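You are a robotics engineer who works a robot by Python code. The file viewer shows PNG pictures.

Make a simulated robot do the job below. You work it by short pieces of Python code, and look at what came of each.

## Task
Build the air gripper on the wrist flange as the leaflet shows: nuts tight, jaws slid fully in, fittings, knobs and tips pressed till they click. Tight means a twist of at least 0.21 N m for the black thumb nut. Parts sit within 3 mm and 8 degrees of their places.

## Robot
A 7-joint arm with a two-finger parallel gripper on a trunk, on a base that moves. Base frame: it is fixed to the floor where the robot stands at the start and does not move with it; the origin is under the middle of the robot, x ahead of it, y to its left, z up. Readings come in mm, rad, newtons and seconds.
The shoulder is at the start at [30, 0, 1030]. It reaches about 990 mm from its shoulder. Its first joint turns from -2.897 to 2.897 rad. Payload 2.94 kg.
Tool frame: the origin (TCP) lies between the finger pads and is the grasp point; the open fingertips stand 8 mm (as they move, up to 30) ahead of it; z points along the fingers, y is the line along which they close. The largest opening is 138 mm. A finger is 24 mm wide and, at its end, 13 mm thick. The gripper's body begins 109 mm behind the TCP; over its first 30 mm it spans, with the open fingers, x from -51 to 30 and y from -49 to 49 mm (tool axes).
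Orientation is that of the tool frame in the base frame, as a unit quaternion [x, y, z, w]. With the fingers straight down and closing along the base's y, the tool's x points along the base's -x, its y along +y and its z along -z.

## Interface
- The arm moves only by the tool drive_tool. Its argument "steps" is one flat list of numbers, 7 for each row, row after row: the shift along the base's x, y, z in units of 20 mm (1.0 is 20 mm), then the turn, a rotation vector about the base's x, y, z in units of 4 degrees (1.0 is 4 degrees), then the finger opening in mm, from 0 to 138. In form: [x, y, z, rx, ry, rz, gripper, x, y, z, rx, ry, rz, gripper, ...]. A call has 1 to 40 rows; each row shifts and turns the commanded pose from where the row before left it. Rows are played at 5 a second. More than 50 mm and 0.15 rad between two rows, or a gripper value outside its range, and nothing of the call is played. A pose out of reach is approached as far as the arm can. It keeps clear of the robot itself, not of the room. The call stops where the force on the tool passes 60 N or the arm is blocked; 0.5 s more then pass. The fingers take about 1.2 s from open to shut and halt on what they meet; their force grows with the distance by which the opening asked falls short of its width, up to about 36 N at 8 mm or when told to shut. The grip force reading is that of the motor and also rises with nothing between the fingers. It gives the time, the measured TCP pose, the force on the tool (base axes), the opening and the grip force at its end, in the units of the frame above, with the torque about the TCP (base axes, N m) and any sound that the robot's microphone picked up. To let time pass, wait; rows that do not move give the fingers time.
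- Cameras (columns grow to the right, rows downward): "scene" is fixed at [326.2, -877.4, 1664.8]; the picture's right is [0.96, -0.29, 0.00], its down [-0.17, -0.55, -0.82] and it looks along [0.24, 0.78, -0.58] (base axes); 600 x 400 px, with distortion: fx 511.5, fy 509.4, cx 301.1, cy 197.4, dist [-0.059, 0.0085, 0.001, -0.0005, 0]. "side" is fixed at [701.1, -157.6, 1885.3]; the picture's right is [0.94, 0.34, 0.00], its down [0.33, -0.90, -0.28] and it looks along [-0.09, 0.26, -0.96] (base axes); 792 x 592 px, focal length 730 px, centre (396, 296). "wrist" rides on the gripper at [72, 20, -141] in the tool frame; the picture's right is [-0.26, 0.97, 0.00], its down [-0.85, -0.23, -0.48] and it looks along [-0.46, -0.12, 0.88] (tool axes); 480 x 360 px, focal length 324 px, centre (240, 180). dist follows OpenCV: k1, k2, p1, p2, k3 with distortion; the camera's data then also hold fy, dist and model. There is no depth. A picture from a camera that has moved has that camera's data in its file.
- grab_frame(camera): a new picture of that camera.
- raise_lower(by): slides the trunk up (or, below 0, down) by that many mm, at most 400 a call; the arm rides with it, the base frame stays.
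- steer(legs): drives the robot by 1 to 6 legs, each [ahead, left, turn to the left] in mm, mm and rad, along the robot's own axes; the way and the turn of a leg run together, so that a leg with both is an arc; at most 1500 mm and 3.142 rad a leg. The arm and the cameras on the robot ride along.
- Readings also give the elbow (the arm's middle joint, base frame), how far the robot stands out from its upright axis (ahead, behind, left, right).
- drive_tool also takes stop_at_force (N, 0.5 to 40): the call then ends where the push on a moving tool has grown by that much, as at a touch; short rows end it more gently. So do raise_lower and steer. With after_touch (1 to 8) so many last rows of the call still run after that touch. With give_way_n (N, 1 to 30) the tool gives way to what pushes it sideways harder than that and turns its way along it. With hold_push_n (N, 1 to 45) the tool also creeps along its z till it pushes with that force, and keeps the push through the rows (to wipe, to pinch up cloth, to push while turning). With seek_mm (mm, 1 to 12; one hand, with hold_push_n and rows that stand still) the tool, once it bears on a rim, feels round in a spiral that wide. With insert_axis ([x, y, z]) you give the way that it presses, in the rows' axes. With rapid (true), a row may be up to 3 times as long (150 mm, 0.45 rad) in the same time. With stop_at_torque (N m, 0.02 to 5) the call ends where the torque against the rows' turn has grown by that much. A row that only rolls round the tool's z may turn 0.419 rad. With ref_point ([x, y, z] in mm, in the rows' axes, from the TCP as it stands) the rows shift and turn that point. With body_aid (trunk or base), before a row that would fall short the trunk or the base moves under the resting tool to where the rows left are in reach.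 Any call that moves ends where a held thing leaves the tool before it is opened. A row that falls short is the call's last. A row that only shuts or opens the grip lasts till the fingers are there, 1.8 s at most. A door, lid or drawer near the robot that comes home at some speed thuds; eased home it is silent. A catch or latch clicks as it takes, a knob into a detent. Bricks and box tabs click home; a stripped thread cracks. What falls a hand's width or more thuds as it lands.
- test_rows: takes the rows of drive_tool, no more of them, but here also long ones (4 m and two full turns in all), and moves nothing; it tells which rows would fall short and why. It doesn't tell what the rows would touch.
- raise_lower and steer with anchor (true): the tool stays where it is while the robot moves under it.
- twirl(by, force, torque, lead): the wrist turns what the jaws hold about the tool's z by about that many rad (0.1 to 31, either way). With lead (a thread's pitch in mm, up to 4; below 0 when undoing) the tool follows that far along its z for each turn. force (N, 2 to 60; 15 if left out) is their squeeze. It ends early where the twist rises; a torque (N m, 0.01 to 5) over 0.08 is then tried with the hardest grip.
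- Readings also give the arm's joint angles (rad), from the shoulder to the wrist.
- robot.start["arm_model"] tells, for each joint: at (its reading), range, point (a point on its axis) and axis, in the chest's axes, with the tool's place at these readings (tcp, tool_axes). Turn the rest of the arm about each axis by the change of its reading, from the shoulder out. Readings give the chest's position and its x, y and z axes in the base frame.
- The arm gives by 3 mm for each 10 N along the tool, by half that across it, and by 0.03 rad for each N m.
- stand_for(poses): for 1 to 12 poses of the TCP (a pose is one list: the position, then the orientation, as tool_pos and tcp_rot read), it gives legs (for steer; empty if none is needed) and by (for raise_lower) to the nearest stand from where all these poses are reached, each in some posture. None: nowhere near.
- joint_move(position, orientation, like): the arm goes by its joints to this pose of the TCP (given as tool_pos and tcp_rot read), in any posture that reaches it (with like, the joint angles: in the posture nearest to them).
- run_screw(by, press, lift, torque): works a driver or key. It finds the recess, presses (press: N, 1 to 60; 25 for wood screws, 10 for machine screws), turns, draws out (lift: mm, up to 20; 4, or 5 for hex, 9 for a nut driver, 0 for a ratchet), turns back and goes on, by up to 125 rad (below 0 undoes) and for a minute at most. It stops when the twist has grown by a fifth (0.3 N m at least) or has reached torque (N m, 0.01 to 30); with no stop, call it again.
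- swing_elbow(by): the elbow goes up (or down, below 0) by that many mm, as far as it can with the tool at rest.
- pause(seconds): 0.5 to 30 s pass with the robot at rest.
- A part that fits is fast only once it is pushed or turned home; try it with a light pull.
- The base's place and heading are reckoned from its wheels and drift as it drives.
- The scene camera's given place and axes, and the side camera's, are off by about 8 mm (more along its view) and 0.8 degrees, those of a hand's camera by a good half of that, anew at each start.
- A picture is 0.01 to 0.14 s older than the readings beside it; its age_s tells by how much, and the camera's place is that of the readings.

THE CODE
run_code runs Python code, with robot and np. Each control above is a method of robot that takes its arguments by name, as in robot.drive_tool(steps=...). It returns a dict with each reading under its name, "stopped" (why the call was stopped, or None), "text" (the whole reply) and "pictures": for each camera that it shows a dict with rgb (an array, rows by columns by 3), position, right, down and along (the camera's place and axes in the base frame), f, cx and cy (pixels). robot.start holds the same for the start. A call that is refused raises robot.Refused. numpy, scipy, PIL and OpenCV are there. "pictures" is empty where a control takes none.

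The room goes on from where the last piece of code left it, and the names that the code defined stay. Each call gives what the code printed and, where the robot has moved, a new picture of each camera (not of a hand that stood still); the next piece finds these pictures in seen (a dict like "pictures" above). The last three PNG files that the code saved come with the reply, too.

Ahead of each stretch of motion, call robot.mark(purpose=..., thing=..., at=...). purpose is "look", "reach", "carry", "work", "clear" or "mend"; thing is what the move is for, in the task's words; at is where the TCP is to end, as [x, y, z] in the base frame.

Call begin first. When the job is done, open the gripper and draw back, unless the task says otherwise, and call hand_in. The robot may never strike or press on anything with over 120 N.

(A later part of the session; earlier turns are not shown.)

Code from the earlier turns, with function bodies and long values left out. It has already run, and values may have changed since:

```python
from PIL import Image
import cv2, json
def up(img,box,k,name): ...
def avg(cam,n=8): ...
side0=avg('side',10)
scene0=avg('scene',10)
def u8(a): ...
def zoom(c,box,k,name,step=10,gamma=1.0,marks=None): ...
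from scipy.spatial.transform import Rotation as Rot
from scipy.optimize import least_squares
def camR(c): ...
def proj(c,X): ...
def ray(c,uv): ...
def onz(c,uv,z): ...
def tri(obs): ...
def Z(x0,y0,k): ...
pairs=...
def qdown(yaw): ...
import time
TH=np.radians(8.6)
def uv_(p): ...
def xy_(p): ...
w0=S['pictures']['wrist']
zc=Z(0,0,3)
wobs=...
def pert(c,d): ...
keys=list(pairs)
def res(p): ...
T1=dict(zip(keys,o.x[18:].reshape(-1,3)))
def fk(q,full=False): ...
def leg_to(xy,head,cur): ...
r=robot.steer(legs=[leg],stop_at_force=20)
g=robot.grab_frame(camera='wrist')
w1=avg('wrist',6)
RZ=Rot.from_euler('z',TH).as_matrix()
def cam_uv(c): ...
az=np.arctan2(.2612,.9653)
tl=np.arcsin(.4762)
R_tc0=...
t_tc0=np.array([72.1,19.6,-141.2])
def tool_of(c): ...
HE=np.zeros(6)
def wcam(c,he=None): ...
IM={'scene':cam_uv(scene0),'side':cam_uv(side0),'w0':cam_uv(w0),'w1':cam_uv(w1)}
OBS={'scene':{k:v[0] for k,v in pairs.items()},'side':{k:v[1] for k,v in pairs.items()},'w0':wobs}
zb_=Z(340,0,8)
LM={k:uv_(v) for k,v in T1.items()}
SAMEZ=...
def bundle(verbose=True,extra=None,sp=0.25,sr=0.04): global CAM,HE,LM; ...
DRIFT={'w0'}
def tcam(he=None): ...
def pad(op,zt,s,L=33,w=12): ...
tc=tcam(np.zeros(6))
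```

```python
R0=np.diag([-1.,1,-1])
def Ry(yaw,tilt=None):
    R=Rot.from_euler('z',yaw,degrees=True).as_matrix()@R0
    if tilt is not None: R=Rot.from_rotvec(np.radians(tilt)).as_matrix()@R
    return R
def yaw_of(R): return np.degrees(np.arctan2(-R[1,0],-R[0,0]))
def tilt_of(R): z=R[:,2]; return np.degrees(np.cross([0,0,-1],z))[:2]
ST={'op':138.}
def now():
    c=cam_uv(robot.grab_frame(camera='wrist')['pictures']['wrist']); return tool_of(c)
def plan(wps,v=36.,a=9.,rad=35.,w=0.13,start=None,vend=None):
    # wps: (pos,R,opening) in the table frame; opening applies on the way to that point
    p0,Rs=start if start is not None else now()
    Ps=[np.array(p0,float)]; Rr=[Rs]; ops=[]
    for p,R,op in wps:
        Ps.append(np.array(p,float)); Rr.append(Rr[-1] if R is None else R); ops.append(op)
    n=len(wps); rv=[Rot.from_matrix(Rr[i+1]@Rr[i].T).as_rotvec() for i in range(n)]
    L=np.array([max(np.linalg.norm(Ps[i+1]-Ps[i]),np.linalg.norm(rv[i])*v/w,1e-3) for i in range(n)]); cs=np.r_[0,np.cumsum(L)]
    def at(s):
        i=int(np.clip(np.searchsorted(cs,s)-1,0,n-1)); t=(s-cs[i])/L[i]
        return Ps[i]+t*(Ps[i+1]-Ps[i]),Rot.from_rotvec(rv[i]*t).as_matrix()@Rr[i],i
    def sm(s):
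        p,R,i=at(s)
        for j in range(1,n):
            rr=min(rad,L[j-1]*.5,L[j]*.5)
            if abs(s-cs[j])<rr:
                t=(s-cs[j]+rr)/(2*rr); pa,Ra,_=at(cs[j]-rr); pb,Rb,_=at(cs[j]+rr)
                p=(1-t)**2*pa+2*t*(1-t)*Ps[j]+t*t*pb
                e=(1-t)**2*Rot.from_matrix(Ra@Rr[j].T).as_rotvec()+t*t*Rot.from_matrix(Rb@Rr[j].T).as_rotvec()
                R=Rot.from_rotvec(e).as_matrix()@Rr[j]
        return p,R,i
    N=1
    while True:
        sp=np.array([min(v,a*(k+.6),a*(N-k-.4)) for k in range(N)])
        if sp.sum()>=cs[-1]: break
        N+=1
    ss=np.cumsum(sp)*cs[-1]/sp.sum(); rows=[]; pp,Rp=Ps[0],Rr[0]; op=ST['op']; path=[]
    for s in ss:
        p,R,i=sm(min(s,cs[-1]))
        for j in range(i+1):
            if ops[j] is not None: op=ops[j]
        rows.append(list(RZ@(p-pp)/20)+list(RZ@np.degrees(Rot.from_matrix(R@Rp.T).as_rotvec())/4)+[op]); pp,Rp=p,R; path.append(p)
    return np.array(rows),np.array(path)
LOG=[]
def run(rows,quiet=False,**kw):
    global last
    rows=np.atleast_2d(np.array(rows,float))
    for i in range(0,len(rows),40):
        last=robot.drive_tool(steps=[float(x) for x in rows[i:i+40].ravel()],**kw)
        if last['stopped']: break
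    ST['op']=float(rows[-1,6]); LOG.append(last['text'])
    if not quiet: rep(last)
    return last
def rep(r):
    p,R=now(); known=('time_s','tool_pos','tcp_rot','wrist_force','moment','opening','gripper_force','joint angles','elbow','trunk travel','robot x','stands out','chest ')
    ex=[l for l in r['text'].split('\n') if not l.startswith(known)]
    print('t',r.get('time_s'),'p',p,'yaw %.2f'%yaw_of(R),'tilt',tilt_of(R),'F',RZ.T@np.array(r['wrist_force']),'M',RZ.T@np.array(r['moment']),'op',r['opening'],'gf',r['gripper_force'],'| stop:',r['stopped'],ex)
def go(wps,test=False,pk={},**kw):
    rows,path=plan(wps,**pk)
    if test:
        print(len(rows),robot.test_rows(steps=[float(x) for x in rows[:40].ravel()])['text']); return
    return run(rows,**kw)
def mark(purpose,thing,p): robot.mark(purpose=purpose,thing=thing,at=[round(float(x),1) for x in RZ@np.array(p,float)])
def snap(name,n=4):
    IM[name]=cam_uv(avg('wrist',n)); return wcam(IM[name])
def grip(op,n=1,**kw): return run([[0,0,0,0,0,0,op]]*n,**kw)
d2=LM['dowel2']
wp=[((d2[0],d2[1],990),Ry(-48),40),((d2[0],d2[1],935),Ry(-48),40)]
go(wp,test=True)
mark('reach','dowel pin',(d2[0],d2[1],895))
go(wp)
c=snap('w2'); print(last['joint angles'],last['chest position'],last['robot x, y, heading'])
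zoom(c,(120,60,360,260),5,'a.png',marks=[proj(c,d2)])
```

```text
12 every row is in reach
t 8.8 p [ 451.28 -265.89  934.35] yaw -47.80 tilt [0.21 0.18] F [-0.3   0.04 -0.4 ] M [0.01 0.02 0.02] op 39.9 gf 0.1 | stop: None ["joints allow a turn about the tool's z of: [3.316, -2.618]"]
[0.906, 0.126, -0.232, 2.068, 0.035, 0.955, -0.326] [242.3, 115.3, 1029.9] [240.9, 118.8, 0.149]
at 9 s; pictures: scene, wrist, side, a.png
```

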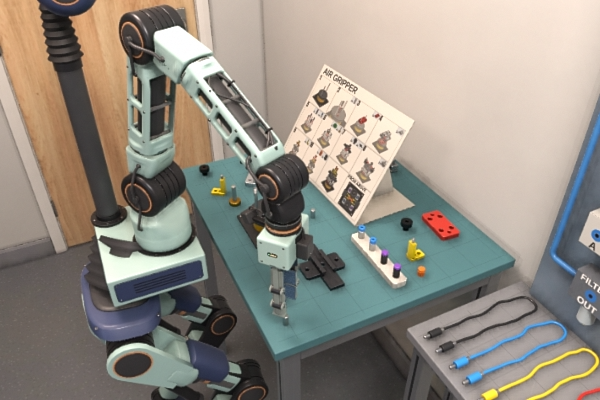

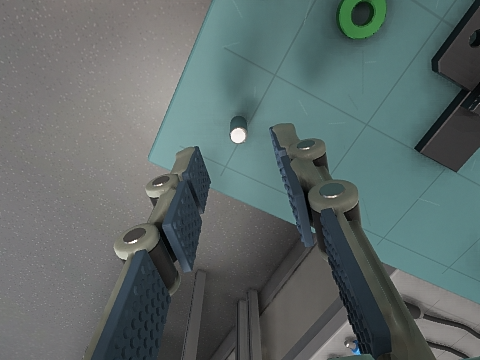

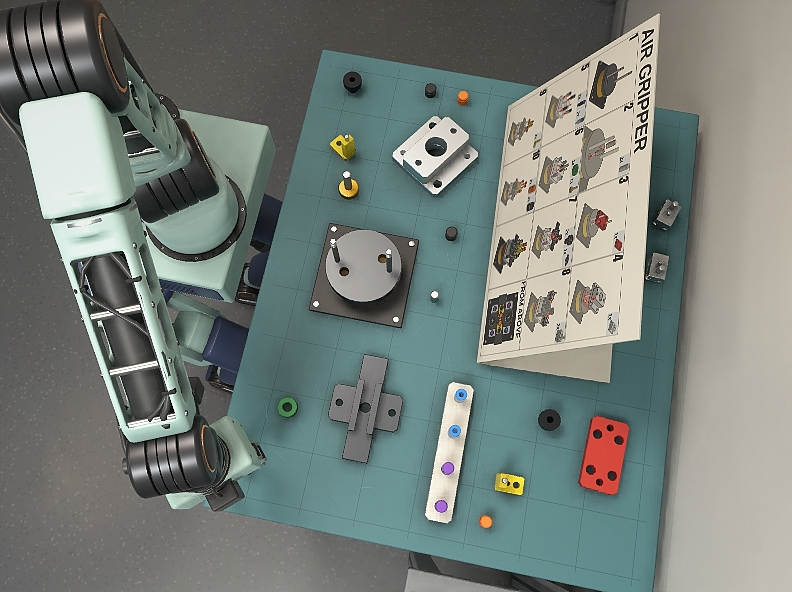

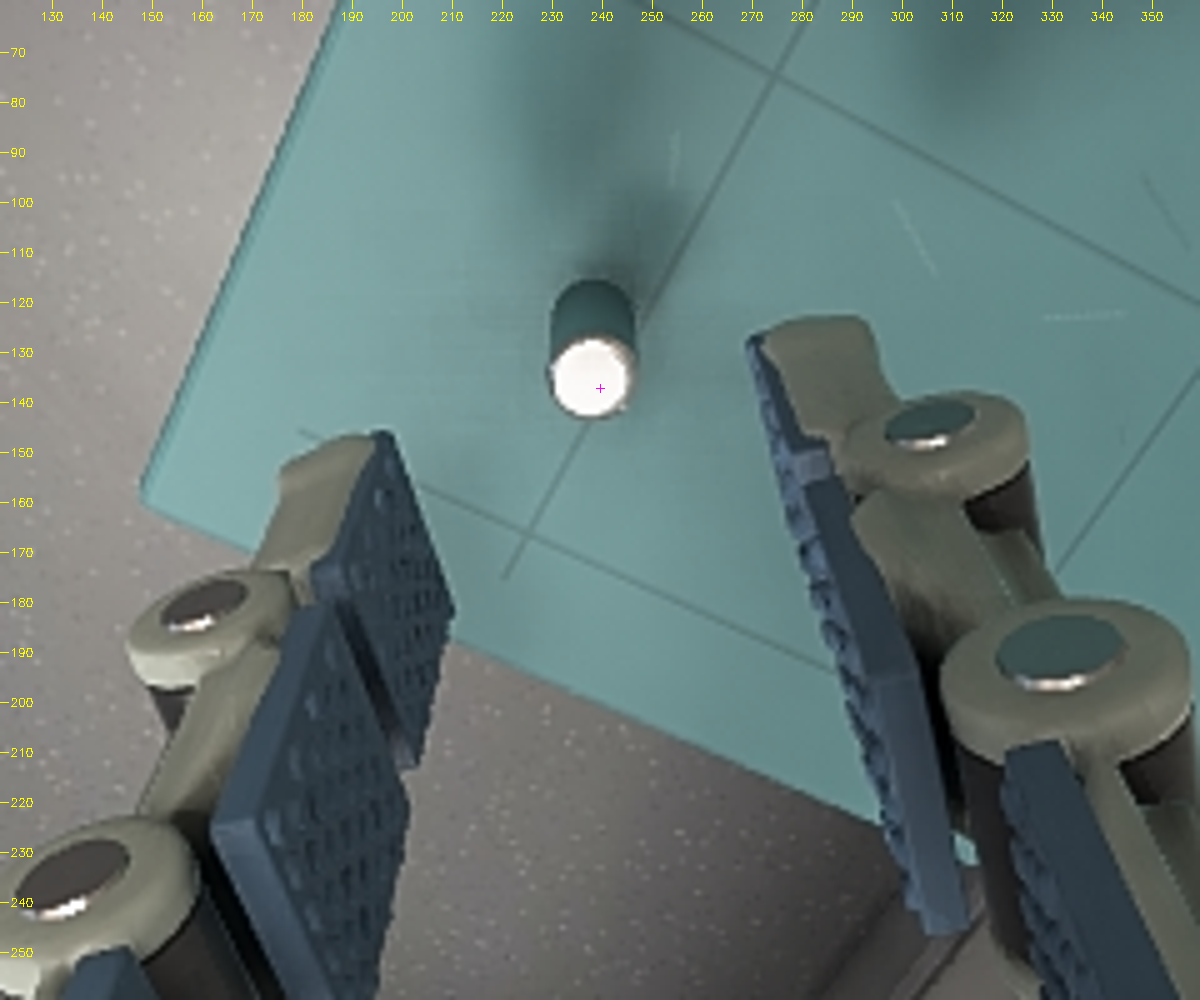

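```python
from scipy.ndimage import map_coordinates, gaussian_filter
def ortho(c,z,box,k,name=None,gamma=1.0,step=10,marks=None):
    # top view of plane z: +u up, +v left.  box=(u0,u1,v0,v1)
    u0,u1,v0,v1=box; us=u1-(np.arange(int((u1-u0)*k))+.5)/k; vs=v1-(np.arange(int((v1-v0)*k))+.5)/k
    U,V=np.meshgrid(us,vs,indexing='ij'); q=proj(c,np.stack([U,V,np.full_like(U,z)],-1)).astype(np.float32)
    a=cv2.remap(np.asarray(c['rgb'],np.float32),q[...,0],q[...,1],cv2.INTER_CUBIC); a=u8(255*(np.clip(a,0,255)/255)**gamma).copy()
    for v in range(int(np.ceil(v0/step)*step),int(v1),step):
        X=int((v1-v)*k); cv2.line(a,(X,0),(X,8),(255,255,0),1); cv2.putText(a,str(v),(X-12,20),0,0.38,(255,255,0),1)
    for u in range(int(np.ceil(u0/step)*step),int(u1),step):
        Y=int((u1-u)*k); cv2.line(a,(0,Y),(8,Y),(255,255,0),1); cv2.putText(a,str(u),(10,Y+4),0,0.38,(255,255,0),1)
    if marks is not None:
        for m in marks:
            m=np.atleast_2d(m); qq=np.stack([(v1-m[:,1])*k-.5,(u1-m[:,0])*k-.5],-1)
            if len(qq)==1: cv2.drawMarker(a,tuple(int(round(v)) for v in qq[0]),(255,0,255),cv2.MARKER_CROSS,9,1)
            else: cv2.polylines(a,[np.round(qq*16).astype(np.int32)],False,(255,0,255),1,cv2.LINE_AA,4)
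    if name: Image.fromarray(a).save(name)
    return a
zz=Z(120,60,5)
OBS['w2']={'dowel2':zz(590,378),'ring':(362.3,12.2),'tableSW':zz(139,497)}
zoom(c,(320,0,480,180),6,'c.png')
ortho(CAM['side'],853,(390,1040,-340,420),1.8,'a.png',step=50)
ortho(CAM['w1'],853,(390,1040,-340,420),1.8,'b.png',step=50)
```

```text
at 9 s; pictures: c.png, a.png, b.png
```

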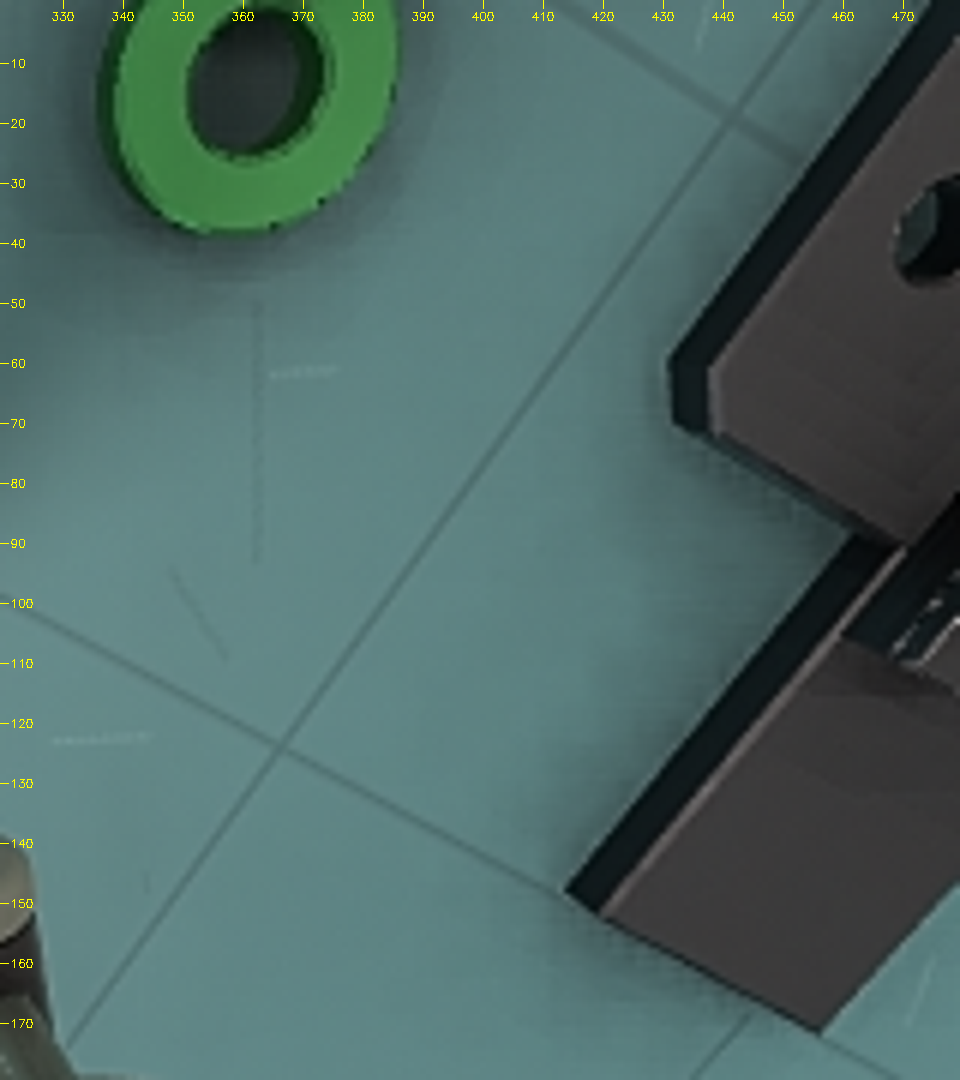

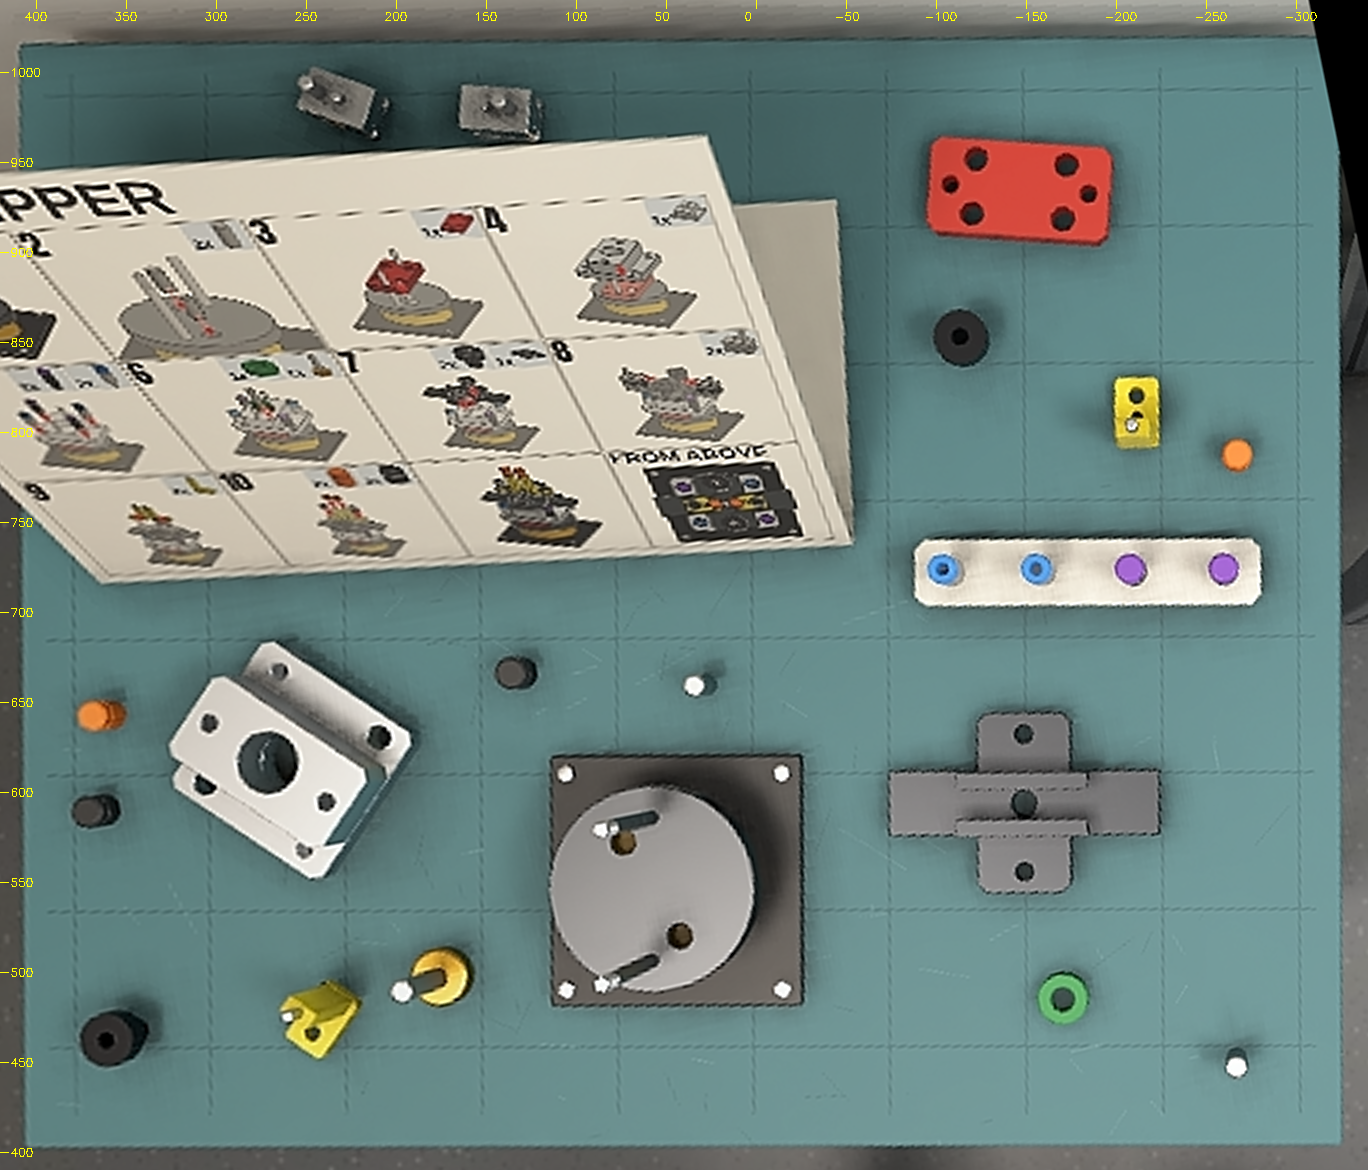

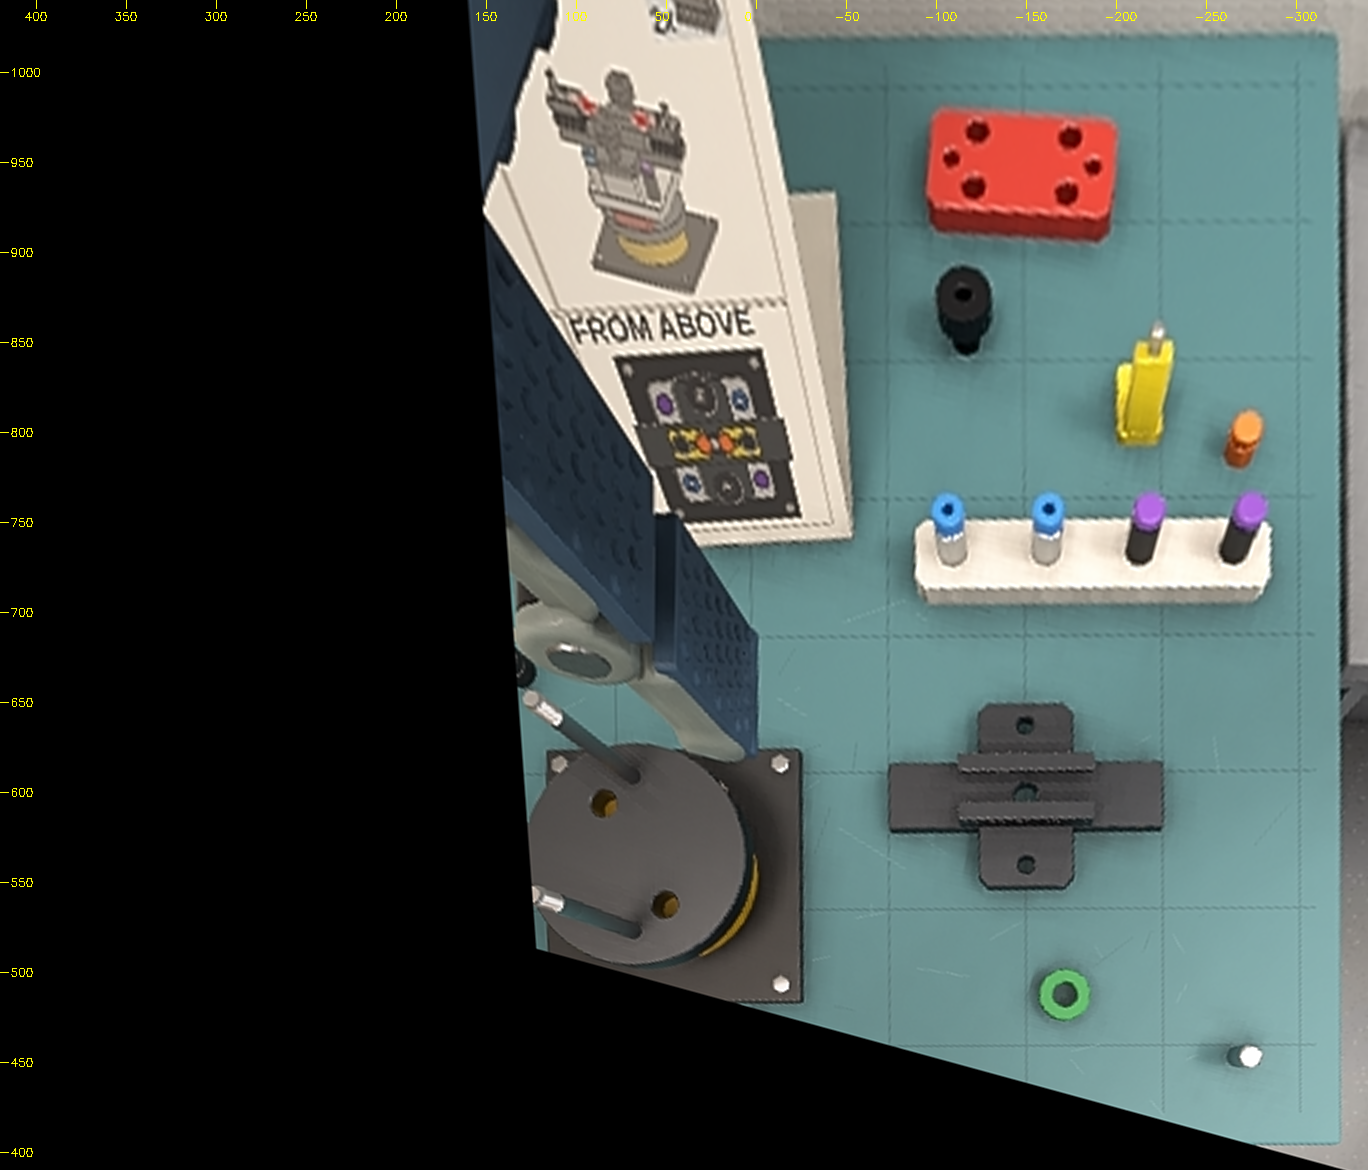

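```python
GP=np.array([459.,-301.5,75.8,0.1,854.])   # u0,v0,pitch,rot(deg),z
def gpt(gp,a,b):
    t=np.radians(gp[3]); a=np.asarray(a,float)*gp[2]; b=np.asarray(b,float)*gp[2]
    return np.stack([gp[0]+a*np.cos(t)-b*np.sin(t),gp[1]+a*np.sin(t)+b*np.cos(t),np.full(np.shape(a),gp[4])],-1)
def samp(img,q): return map_coordinates(img,[q[...,1],q[...,0]],order=3,mode='nearest',prefilter=False)
from scipy.ndimage import spline_filter
def gridobs(c,sr=5,stp=0.07):
    rgb=np.asarray(c['rgb'],float); H,W=rgb.shape[:2]; ch=[spline_filter(rgb[...,i]) for i in range(3)]; out=[]
    off=np.arange(-sr-4,sr+4.01,.25)
    for typ,n,rng in ((0,8,(-.08,9.15)),(1,10,(-.45,7.1))):
        for i in range(n):
            for t in np.arange(rng[0],rng[1],stp):
                if abs(t-round(t))<0.06: continue
                ab=np.array([[i,t-.02],[i,t],[i,t+.02]]) if typ==0 else np.array([[t-.02,i],[t,i],[t+.02,i]])
                X=gpt(GP,ab[:,0],ab[:,1])
                if ((X[1]-c['position'])@c['along'])<50: continue
                q=proj(c,X)
                if not(10<q[1,0]<W-10 and 10<q[1,1]<H-10): continue
                d=q[2]-q[0]; d/=np.linalg.norm(d); nn=np.array([-d[1],d[0]])
                pts=q[1]+off[:,None,None]*nn+np.arange(-3,3.1,1)[None,:,None]*d
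                pr=np.array([samp(x,pts).mean(1) for x in ch])
                g=pr[1]; rg=pr[0]/g; bg=pr[2]/g
                if rg.max()>0.87 or rg.min()<0.55 or bg.max()>1.09 or bg.min()<0.92 or g.min()<55 or np.ptp(g)>0.3*g.mean(): continue
                resp=(np.roll(g,10)+np.roll(g,-10))/2-g; resp[:16]=-9; resp[-16:]=-9; k=int(np.argmax(resp))
                if k<=16 or k>=len(g)-17 or resp[k]<0.025*g.mean() or abs(g[k-10]-g[k+10])>1.2*resp[k]: continue
                ww=np.clip(resp[k-5:k+6]-0.4*resp[k],0,None); o=(ww*off[k-5:k+6]).sum()/ww.sum()
                out.append([typ,i,t,*(q[1]+o*nn),*nn])
    return np.array(out).reshape(-1,7)
GO={}
for k in ('side','w0','w1'): GO[k]=gridobs(CAM[k],3)
GO['w2']=gridobs(wcam(IM['w2']),6)
print({k:len(v) for k,v in GO.items()})
def gres(c,G,gp):
    typ,i,t=G[:,0],G[:,1],G[:,2]
    qa=proj(c,gpt(gp,np.where(typ==0,i,t-.05),np.where(typ==0,t-.05,i))); qb=proj(c,gpt(gp,np.where(typ==0,i,t+.05),np.where(typ==0,t+.05,i)))
    d=qb-qa; d/=np.linalg.norm(d,axis=1)[:,None]; e=G[:,3:5]-qa
    return e[:,0]*d[:,1]-e[:,1]*d[:,0]
zl=Z(0,170,7); zr=Z(360,100,7)
# pad corners: (opening,side,xsign,rear,pixel)
PADO=[(138.1,-1,1,0,zl(716,117)),(138.1,-1,-1,0,zl(860,362)),(138.1,-1,1,1,zl(515,380)),(138.1,-1,-1,1,zl(688,652)),
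      (138.1,1,1,0,zr(120,125)),(138.1,1,-1,0,zr(132,425)),(138.1,1,1,1,zr(368,292)),(138.1,1,-1,1,zr(372,648)),
      (39.9,-1,1,0,zz(391,436)),(39.9,-1,-1,0,zz(456,612)),(39.9,-1,-1,1,zz(418,765)),(39.9,1,1,0,zz(746,343)),(39.9,1,1,1,zz(797,460))]
PP=np.array([11.3,36.,8.,28.,0.])  # half width, length, tip at 138, tip at 40, face offset
def padres(he,pp):
    tc=tcam(he); rr=[]
    for op,s,xs,rear,uv in PADO:
        zt=pp[2] if op>100 else pp[3]
        rr+=list((proj(tc,np.array([xs*pp[0],s*(op/2+pp[4]),zt-rear*pp[1]]))-uv)/0.8)
    return np.array(rr+[(pp[2]-7.5)/1.5,pp[4]/0.5])
def bundle(verbose=True,sp=0.3,sr=0.05,show=None):
    global HE,CAM,LM,GP,PP,DP
    ws=[k for k in IM if k not in('scene','side') and (k in OBS or k in GO)]
    cnt={}
    for im in OBS:
        for k in OBS[im]: cnt[k]=cnt.get(k,0)+1
    ks=[k for k in cnt if cnt[k]>=2]
    for k in ks:
        if k not in LM: LM[k]=tri([((wcam(IM[im]) if im in ws else CAM[im]),OBS[im][k]) for im in OBS if k in OBS[im]])[0]
    idx={k:i for i,k in enumerate(ks)}; n0=28+6*len(ws)
    pre={im:(np.array([idx[k] for k in OBS[im] if k in idx],int),np.array([OBS[im][k] for k in OBS[im] if k in idx],float).reshape(-1,2)) for im in OBS}
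    lite={k:{a:b for a,b in IM[k].items() if a!='rgb'} for k in IM}
    def cams(p,I=lite):
        C={'scene':pert(I['scene'],p[0:6]),'side':pert(I['side'],p[6:12])}
        for i,w in enumerate(ws): C[w]=pert(wcam(I[w],p[12:18]),p[28+6*i:34+6*i])
        return C
    def f(p):
        C=cams(p); X=p[n0:].reshape(-1,3); rr=[]
        for im in OBS:
            ii,uv=pre[im]; rr.append(((proj(C[im],X[ii])-uv)/(0.5 if im in('scene','side','w0','w1') else 0.35)).ravel())
        for im in GO:
            if len(GO[im]): rr.append(gres(C[im],GO[im],p[18:23])/0.4)
        rr.append([(X[idx[a],2]-X[idx[b],2])/0.5 for a,b in SAMEZ if a in idx and b in idx])
        rr+=[p[0:3]/12,p[3:6]/.8,p[6:9]/12,p[9:12]/.8,p[12:15]/3,p[15:18]/.35,padres(p[12:18],p[23:28])]
        for i,w in enumerate(ws):
            s=np.array([10,10,.5,.05,.05,.6]) if w in DRIFT else np.array([sp]*3+[sr]*3)
            rr.append(p[28+6*i:34+6*i]/s)
        return np.concatenate([np.asarray(a,float) for a in rr])
    x0=np.r_[np.zeros(n0),np.array([LM[k] for k in ks]).ravel()]; x0[12:18]=HE; x0[18:23]=GP; x0[23:28]=PP
    for i,w in enumerate(ws): x0[28+6*i:34+6*i]=DP.get(w,0)
    x0[:12]=DP.get('fix',0)
    o=least_squares(f,x0,loss='soft_l1',f_scale=1.2,x_scale='jac',max_nfev=25); p=o.x
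    HE=p[12:18].copy(); GP=p[18:23].copy(); PP=p[23:28].copy(); CAM=cams(p,IM); LM.update(dict(zip(ks,p[n0:].reshape(-1,3)))); DP['fix']=p[:12].copy()
    for i,w in enumerate(ws): DP[w]=p[28+6*i:34+6*i].copy()
    cov=np.linalg.pinv(o.jac.T@o.jac)
    if verbose:
        print('rms %.2f'%np.sqrt(np.mean(o.fun**2)),'HE',HE,'+-',np.sqrt(np.diag(cov))[12:18]); print('GP',GP,'PP',PP,'pad rms',np.sqrt(np.mean(padres(HE,PP)**2)))
        for i,w in enumerate(ws): print(w,DP[w],'grid',(len(GO[w]),round(float(np.median(np.abs(gres(CAM[w],GO[w],GP)))),2)) if w in GO and len(GO[w]) else None)
        for im in OBS:
            for k in OBS[im]:
                if k in idx:
                    e=proj(CAM[im],LM[k])-OBS[im][k]
                    if np.abs(e).max()>1.2: print('  off',im,k,e)
DP={}
del OBS['w2']['tableSW']
t0=time.time(); bundle(); print(time.time()-t0)
for k in ('dowel1','dowel2','holeW','holeE','studWtop','studEtop','ring','redN','redS'): print(k,LM[k])
```

```text
{'side': 1016, 'w0': 235, 'w1': 516, 'w2': 109}
rms 0.32 HE [-0.53 -0.85  3.09 -0.48  0.13  0.05] +- [0.42 0.27 1.65 0.05 0.04 0.12]
GP [ 458.1  -301.32   76.39    0.1   847.68] PP [11.33 32.58  7.03 28.12  0.46] pad rms 1.278359253793527
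w0 [-9.05 -0.59 -0.03 -0.02  0.05 -0.21] grid (235, 0.04)
w1 [ 0.01  0.01 -0.02  0.01 -0.   -0.02] grid (516, 0.05)
w2 [ 0.   -0.01  0.02 -0.02 -0.04  0.03] grid (109, 0.03)
9.464824676513672
dowel1 [659.48  30.02 872.42]
dowel2 [ 450.98 -266.24  872.44]
holeW [526.21  30.79 896.83]
holeE [576.33  61.04 896.83]
studWtop [512.92  45.99 975.69]
studEtop [589.23  46.06 975.63]
ring [ 485.11 -169.28  856.36]
redN [ 936.27 -108.82  860.92]
redS [ 930.95 -184.9   860.96]
at 9 s; pictures: none, as the robot has not moved
```

```python
d2=LM['dowel2']
go([((d2[0],d2[1],892),Ry(-48),24)])
grip(0)
c=snap('g1')
zoom(c,(170,90,320,230),8,'a.png',gamma=0.7,marks=[proj(c,d2),proj(tcam(),pad(last['opening'],29.7,1,PP[1],PP[0])),proj(tcam(),pad(last['opening'],29.7,-1,PP[1],PP[0]))])
```

```text
t 10.2 p [ 451.29 -264.77  892.98] yaw -48.15 tilt [-0.03 -0.24] F [ 0.38 -0.16 -0.5 ] M [ 0.03 -0.01  0.01] op 24.0 gf 0.0 | stop: None ["joints allow a turn about the tool's z of: [3.491, -2.793]"]
t 10.9 p [ 451.41 -264.78  892.88] yaw -48.15 tilt [-0.03 -0.25] F [-0.43 -0.14 -0.2 ] M [ 0.01  0.01 -0.02] op 11.7 gf 35.5 | stop: None ['mean force: [-0.29, -0.09, 0.02]', "joints allow a turn about the tool's z of: [3.491, -2.793]"]
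at 11 s; pictures: scene, wrist, side, a.png
```

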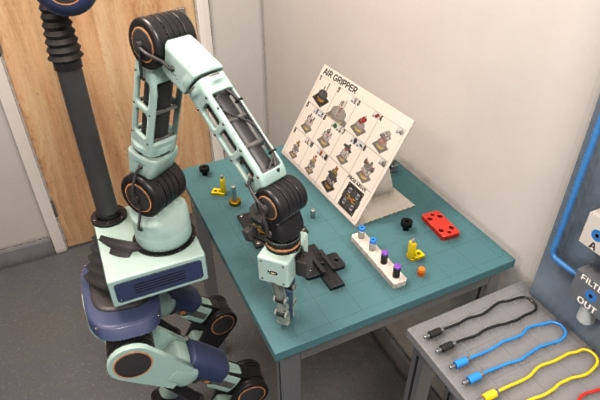

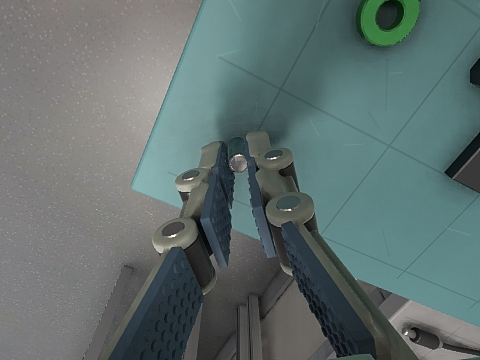

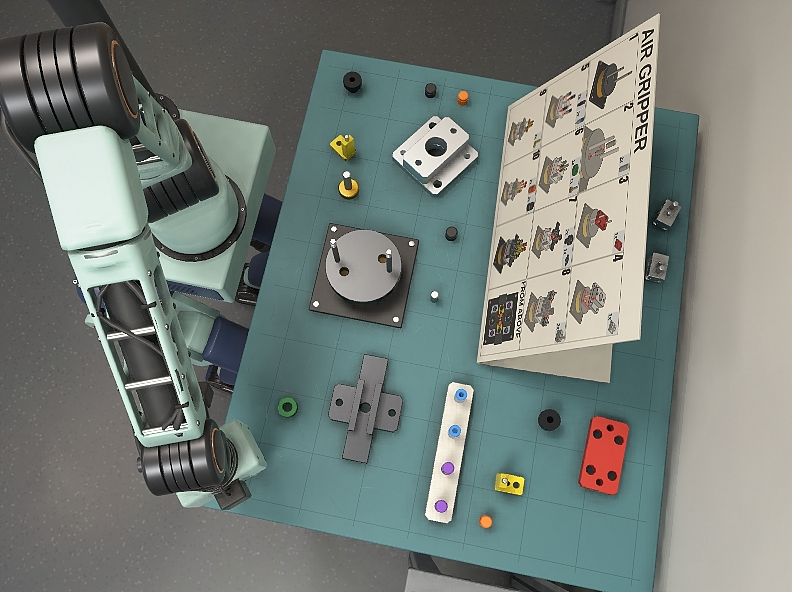

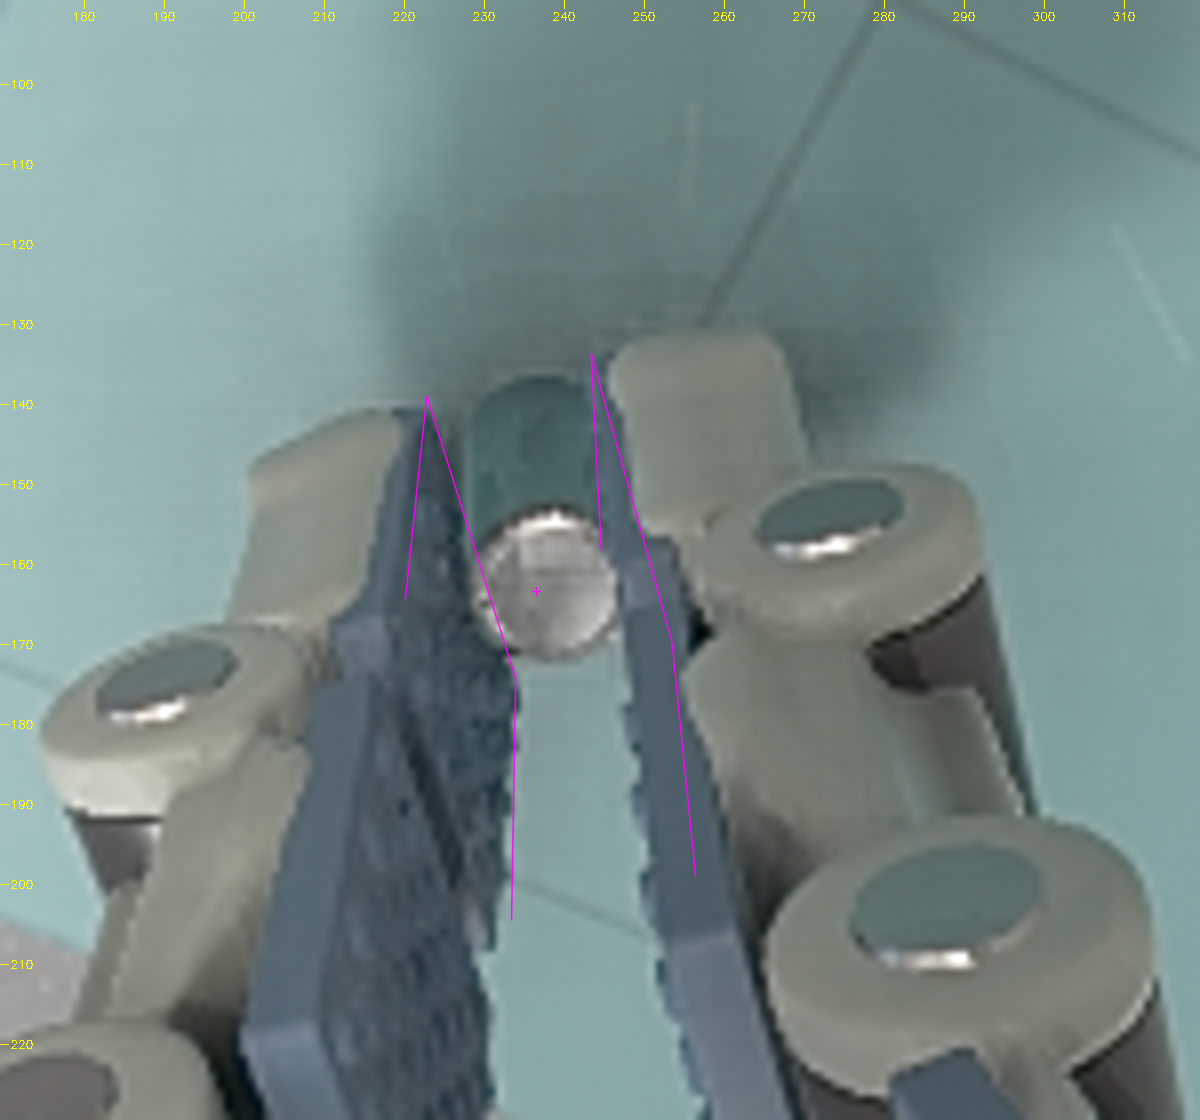

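```python
def intool(c,X): return (np.asarray(X)-c['tp'])@c['tR']
def circ(cx,cy,z,r,a0=0,a1=360,n=48):
    a=np.radians(np.linspace(a0,a1,n)); return np.stack([cx+r*np.cos(a),cy+r*np.sin(a),np.full(n,float(z))],-1)
def seg(a,b,n=12,trim=0.1):
    t=np.linspace(trim,1-trim,n)[:,None]; return np.array(a,float)*(1-t)+np.array(b,float)*t
def _sp(c):
    if '_sp' not in c: c['_sp']=[spline_filter(np.asarray(c['rgb'],float)[...,i]) for i in range(3)]
    return c['_sp']
def edgefit(model,p0,cams,srs=(3,2,1.2),prior=None,thr=4,verbose=True):
    # model(p,ci)-> list of 3D polylines seen in cams[ci]; fit p to colour edges
    p=np.array(p0,float)
    for sr in srs:
        data=[]
        for ci,c in enumerate(cams):
            H,W=c['rgb'].shape[:2]; ch=_sp(c); off=np.arange(-sr-.5,sr+.51,.1); Q=[];N=[]
            for cur in model(p,ci):
                q=proj(c,cur); d=np.gradient(q,axis=0); d/=np.linalg.norm(d,axis=1)[:,None]+1e-9; Q.append(q); N.append(np.stack([-d[:,1],d[:,0]],-1))
            Q=np.concatenate(Q);N=np.concatenate(N); D=np.stack([N[:,1],-N[:,0]],-1)
            pts=Q[:,None,None]+off[None,:,None,None]*N[:,None,None]+np.array([-.7,0,.7])[None,None,:,None]*D[:,None,None]
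            pr=np.stack([samp(x,pts).mean(2) for x in ch],-1); g=np.linalg.norm(pr[:,10:]-pr[:,:-10],axis=-1); oo=off[5:-5]
            k=np.argmax(g*np.exp(-.5*(oo/(1.5*sr))**2),1); ok=(k>0)&(k<len(oo)-1)&(g[np.arange(len(k)),k]>thr)&(Q[:,0]>2)&(Q[:,0]<W-3)&(Q[:,1]>2)&(Q[:,1]<H-3)
            data.append((Q+oo[k][:,None]*N,N,ok))
        def f(x):
            rr=[]
            for ci,c in enumerate(cams):
                E,N,ok=data[ci]; q=proj(c,np.concatenate(model(x,ci))); rr.append((((q-E)*N).sum(1))[ok]/0.25)
            if prior is not None: rr.append((x-np.array(p0))/np.array(prior,float))
            return np.concatenate(rr)
        o=least_squares(f,p,loss='cauchy'); p=o.x
    if verbose: print('fit',p,'n',[int(d[2].sum()) for d in data],'med res px %.2f'%(np.median(np.abs(o.fun))*.25))
    return p
def show(c,curves,name='a.png',k=None,pad_=15,gamma=0.8):
    qs=[proj(c,np.atleast_2d(x)) for x in curves]; A=np.concatenate(qs); H,W=c['rgb'].shape[:2]
    x0,y0=np.maximum(A.min(0)-pad_,0); x1,y1=np.minimum(A.max(0)+pad_,[W,H])
    k=k or int(np.clip(1000/max(x1-x0,y1-y0),2,14)); return zoom(c,(x0,y0,x1,y1),k,name,gamma=gamma,marks=qs)
def incam(name):  # picture with the camera given in the tool frame
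    c=tcam(); c['rgb']=IM[name]['rgb']; return c
X=onz(c,Z(170,90,8)(545,587),872.4); held=intool(c,X); print(X,held)
hE=LM['holeE']
p,R=now()
tgt=np.array([hE[0],hE[1],0])-Ry(-48)@np.r_[held[:2],0]
wp=[((p[0],p[1]+10,960),Ry(-48),0),((545,-30,1040),Ry(-48),0),((tgt[0],tgt[1],1040),Ry(-48),0),((tgt[0],tgt[1],1022),Ry(-48),0)]
mark('carry','dowel pin',(tgt[0],tgt[1],931))
go(wp,pk=dict(rad=40)); print(tgt)
c=snap('w3')
show(c,[circ(*hE,7),circ(*LM['holeW'],7),LM['studEtop'],LM['studWtop']],'a.png',pad_=40)
```

```text
[ 451.42 -265.74  872.4 ] [-0.66 -0.69 20.48]
t 16.0 p [ 577.38   60.18 1023.32] yaw -48.06 tilt [0.1  0.11] F [-0.09  0.72 -0.5 ] M [ 0.01 -0.   -0.01] op 11.7 gf 35.6 | stop: None ["joints allow a turn about the tool's z of: [0.524, -5.061]"]
[576.41  61.99   0.  ]
at 16 s; pictures: scene, wrist, side, a.png
```

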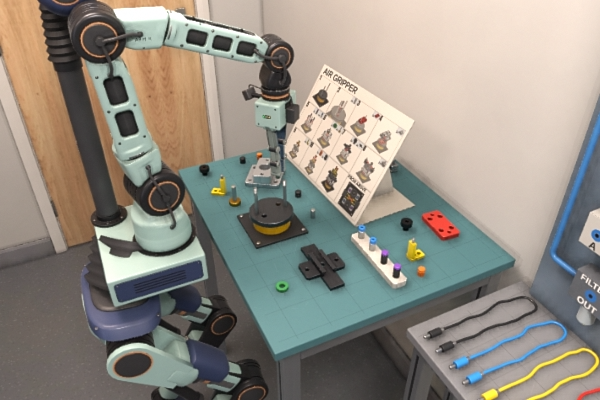

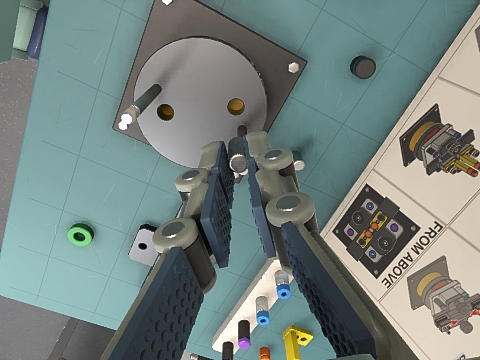

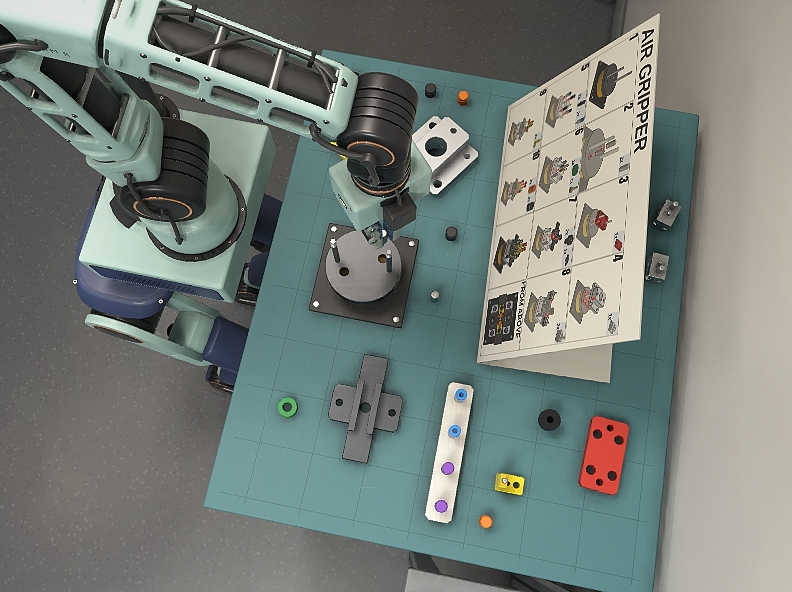

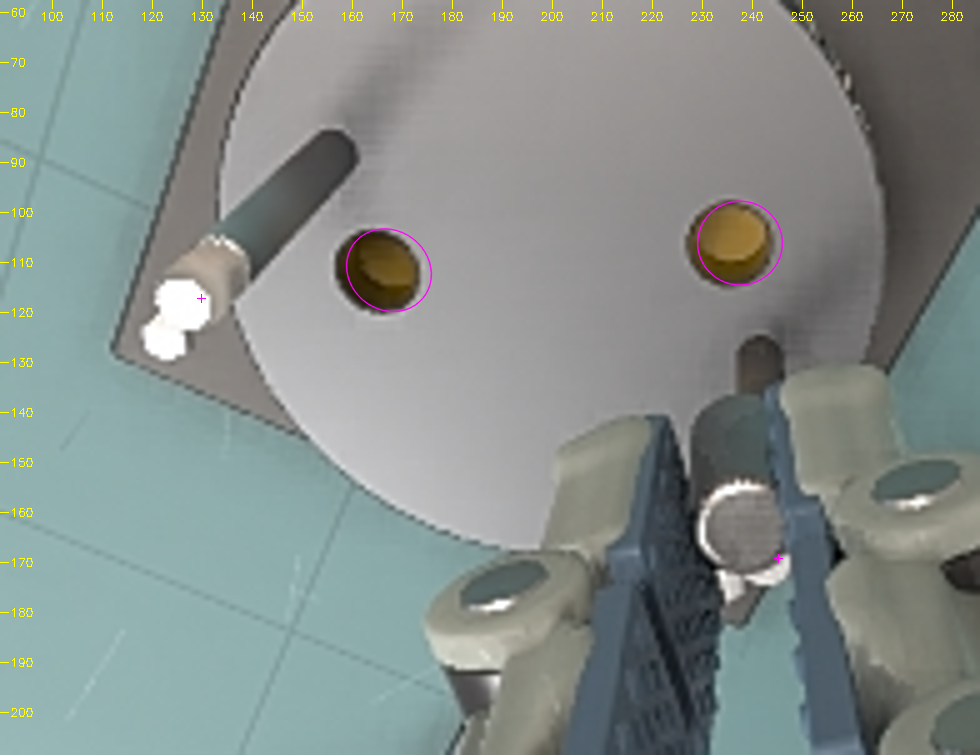

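```python
print(last['joint angles'],last['elbow'],last['chest position'],last['chest axes'])
GO['w3']=gridobs(c,4); GO['g1']=gridobs(wcam(IM['g1']),4)
def fitcirc(c,X,r,**kw):
    p=edgefit(lambda p,ci:[circ(p[0],p[1],X[2],p[2])],[X[0],X[1],r],[c],**kw); return np.array([p[0],p[1],X[2]]),p[2]
OBS['w3']={}
for k in('holeW','holeE'):
    X,rr_=fitcirc(c,LM[k],7); OBS['w3'][k]=proj(c,X)
    X,rr_=fitcirc(CAM['w1'],LM[k],7); OBS['w1'][k]=proj(CAM['w1'],X)
OBS['w3']['studWtop']=Z(91,57,5)(182,303)
zoom(c,(110,100,150,140),14,'a.png')
del OBS['w3']['studWtop']
bundle()
for k in ('dowel1','holeW','holeE','studWtop','studEtop'): print(k,LM[k])
for k in('holeW','holeE'): print(fitcirc(c,LM[k],7))
```

```text
[-0.222, -0.232, -0.239, 2.164, -0.059, 1.206, 0.846] [228.9, 93.9, 1388.7] [242.3, 115.4, 1030.0] [[0.9891, 0.1474, -0.0001], [-0.1474, 0.9891, 0.0], [0.0001, 0.0, 1.0]]
fit [524.73  29.66   7.09] n [48] med res px 0.01
fit [526.41  30.71   7.06] n [48] med res px 0.18
fit [575.09  60.13   7.19] n [48] med res px 0.09
fit [576.52  60.86   7.02] n [48] med res px 0.21
rms 0.31 HE [-0.25 -0.89  2.84 -0.46  0.12 -0.08] +- [0.41 0.23 1.63 0.04 0.03 0.08]
GP [ 457.83 -300.77   76.19    0.24  849.01] PP [11.35 32.67  7.06 28.34  0.58] pad rms 1.2905280577384737
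w0 [-8.36 -0.84 -0.06 -0.01  0.05 -0.2 ] grid (235, 0.04)
w1 [-0.28  0.12 -0.02  0.03  0.01 -0.01] grid (516, 0.05)
w2 [-0.17  0.05  0.39 -0.02 -0.05  0.04] grid (109, 0.03)
g1 [ 0.21 -0.2   0.02 -0.01 -0.01  0.04] grid (99, 0.02)
w3 [ 0.25  0.01 -0.35 -0.01  0.01 -0.03] grid (340, 0.07)
dowel1 [657.87  30.17 873.72]
holeW [525.03  30.37 898.67]
holeE [574.95  60.69 898.65]
studWtop [511.68  45.7  976.79]
studEtop [587.78  45.97 976.69]
fit [524.88  30.34   7.06] n [48] med res px 0.00
(array([524.88,  30.34, 898.67]), np.float64(7.056246050656685))
fit [574.87  60.58   7.15] n [48] med res px 0.10
(array([574.87,  60.58, 898.65]), np.float64(7.148425527294963))
at 16 s; pictures: a.png
```

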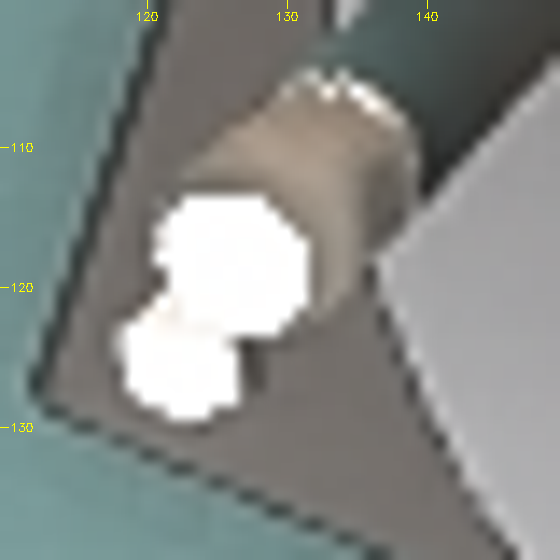

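```python
cg=wcam(IM['g1']); X=onz(cg,Z(170,90,8)(545,587),LM['dowel2'][2]); held=intool(cg,X); print(held)
heldb=held+[0,0,LM['dowel2'][2]-GP[4]]
def place_pose(target,heldpt,R): return np.asarray(target,float)-R@np.asarray(heldpt,float)
hE=np.array([574.9,60.6,898.65])
tg=place_pose(hE+[0,0,4],heldb,Ry(-48)); print(tg)
go([(tg,Ry(-48),0)],pk=dict(v=24,a=6),stop_at_force=None) if False else go([(tg,Ry(-48),0)],pk=dict(v=24,a=6))
c=snap('w4'); print('dowel foot',c['tp']+c['tR']@heldb)
b=c['tp']+c['tR']@heldb
show(c,[circ(*hE,7),circ(*b,5.85),circ(*LM['holeW'],7)],'a.png',pad_=30)
```

```text
[ 0.03 -0.48 19.14]
[575.28  60.9  946.51]
t 17.7 p [576.02  60.93 946.6 ] yaw -48.10 tilt [-0.2  -0.12] F [-0.34 -0.25 -0.4 ] M [-0.01  0.02  0.03] op 11.7 gf 35.9 | stop: None ["joints allow a turn about the tool's z of: [0.349, -5.061]"]
dowel foot [575.73  60.48 902.74]
at 18 s; pictures: scene, wrist, side, a.png
```

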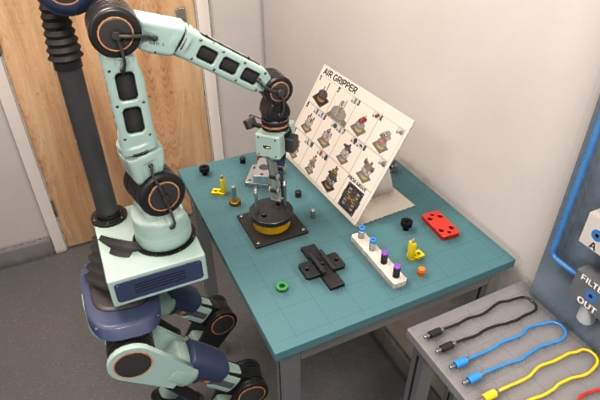

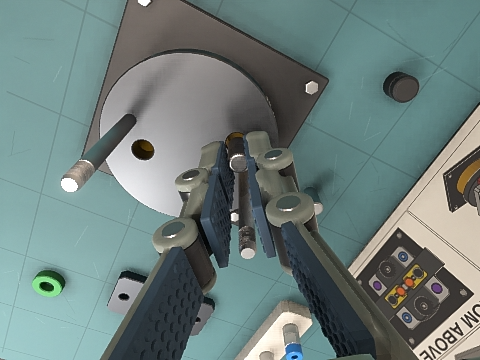

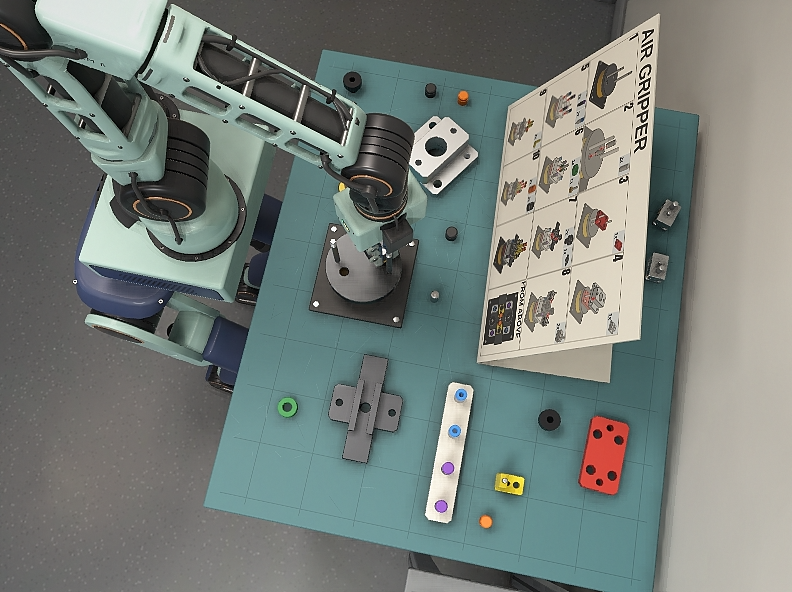

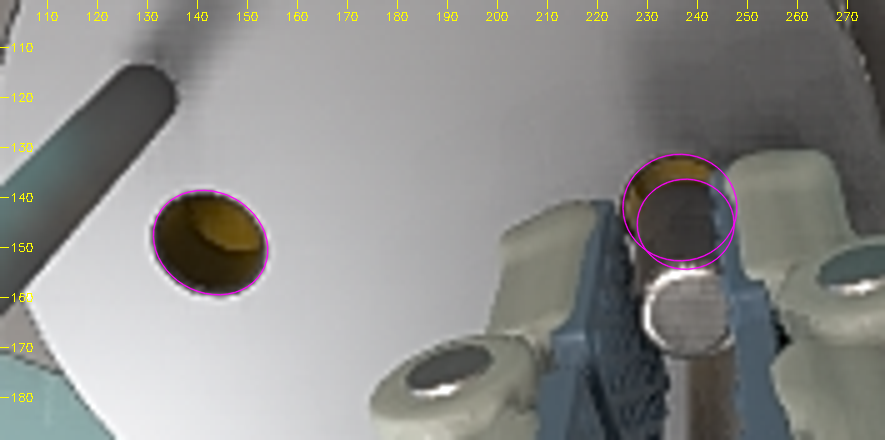

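```python
def lin(d,n,op=None,rot=(0,0,0)):
    op=ST['op'] if op is None else op
    return [list(RZ@np.array(d,float)/20/n)+list(RZ@np.array(rot,float)/4/n)+[op]]*n
e=hE-b
rows=lin([e[0],e[1],-2],1)+lin([0,0,-17],6)
run(rows,stop_at_force=5)
p,R=now(); print('foot',p+R@heldb)
```

```text
t 19.9 p [574.25  60.93 930.68] yaw -48.17 tilt [-0.33 -0.15] F [0.3  0.66 0.9 ] M [ 0.02 -0.01  0.02] op 11.7 gf 35.6 | stop: stopped in row 7: the force on the tool changed by as much as was asked; the commanded pose now lies on the row's line, as far along as the tool got ["joints allow a turn about the tool's z of: [0.175, -3.84]", "stopped in row 7: the force on the tool changed by as much as was asked; the commanded pose now lies on the row's line, as far along as the tool got"]
foot [573.99  60.38 886.81]
at 20 s; pictures: scene, wrist, side
```

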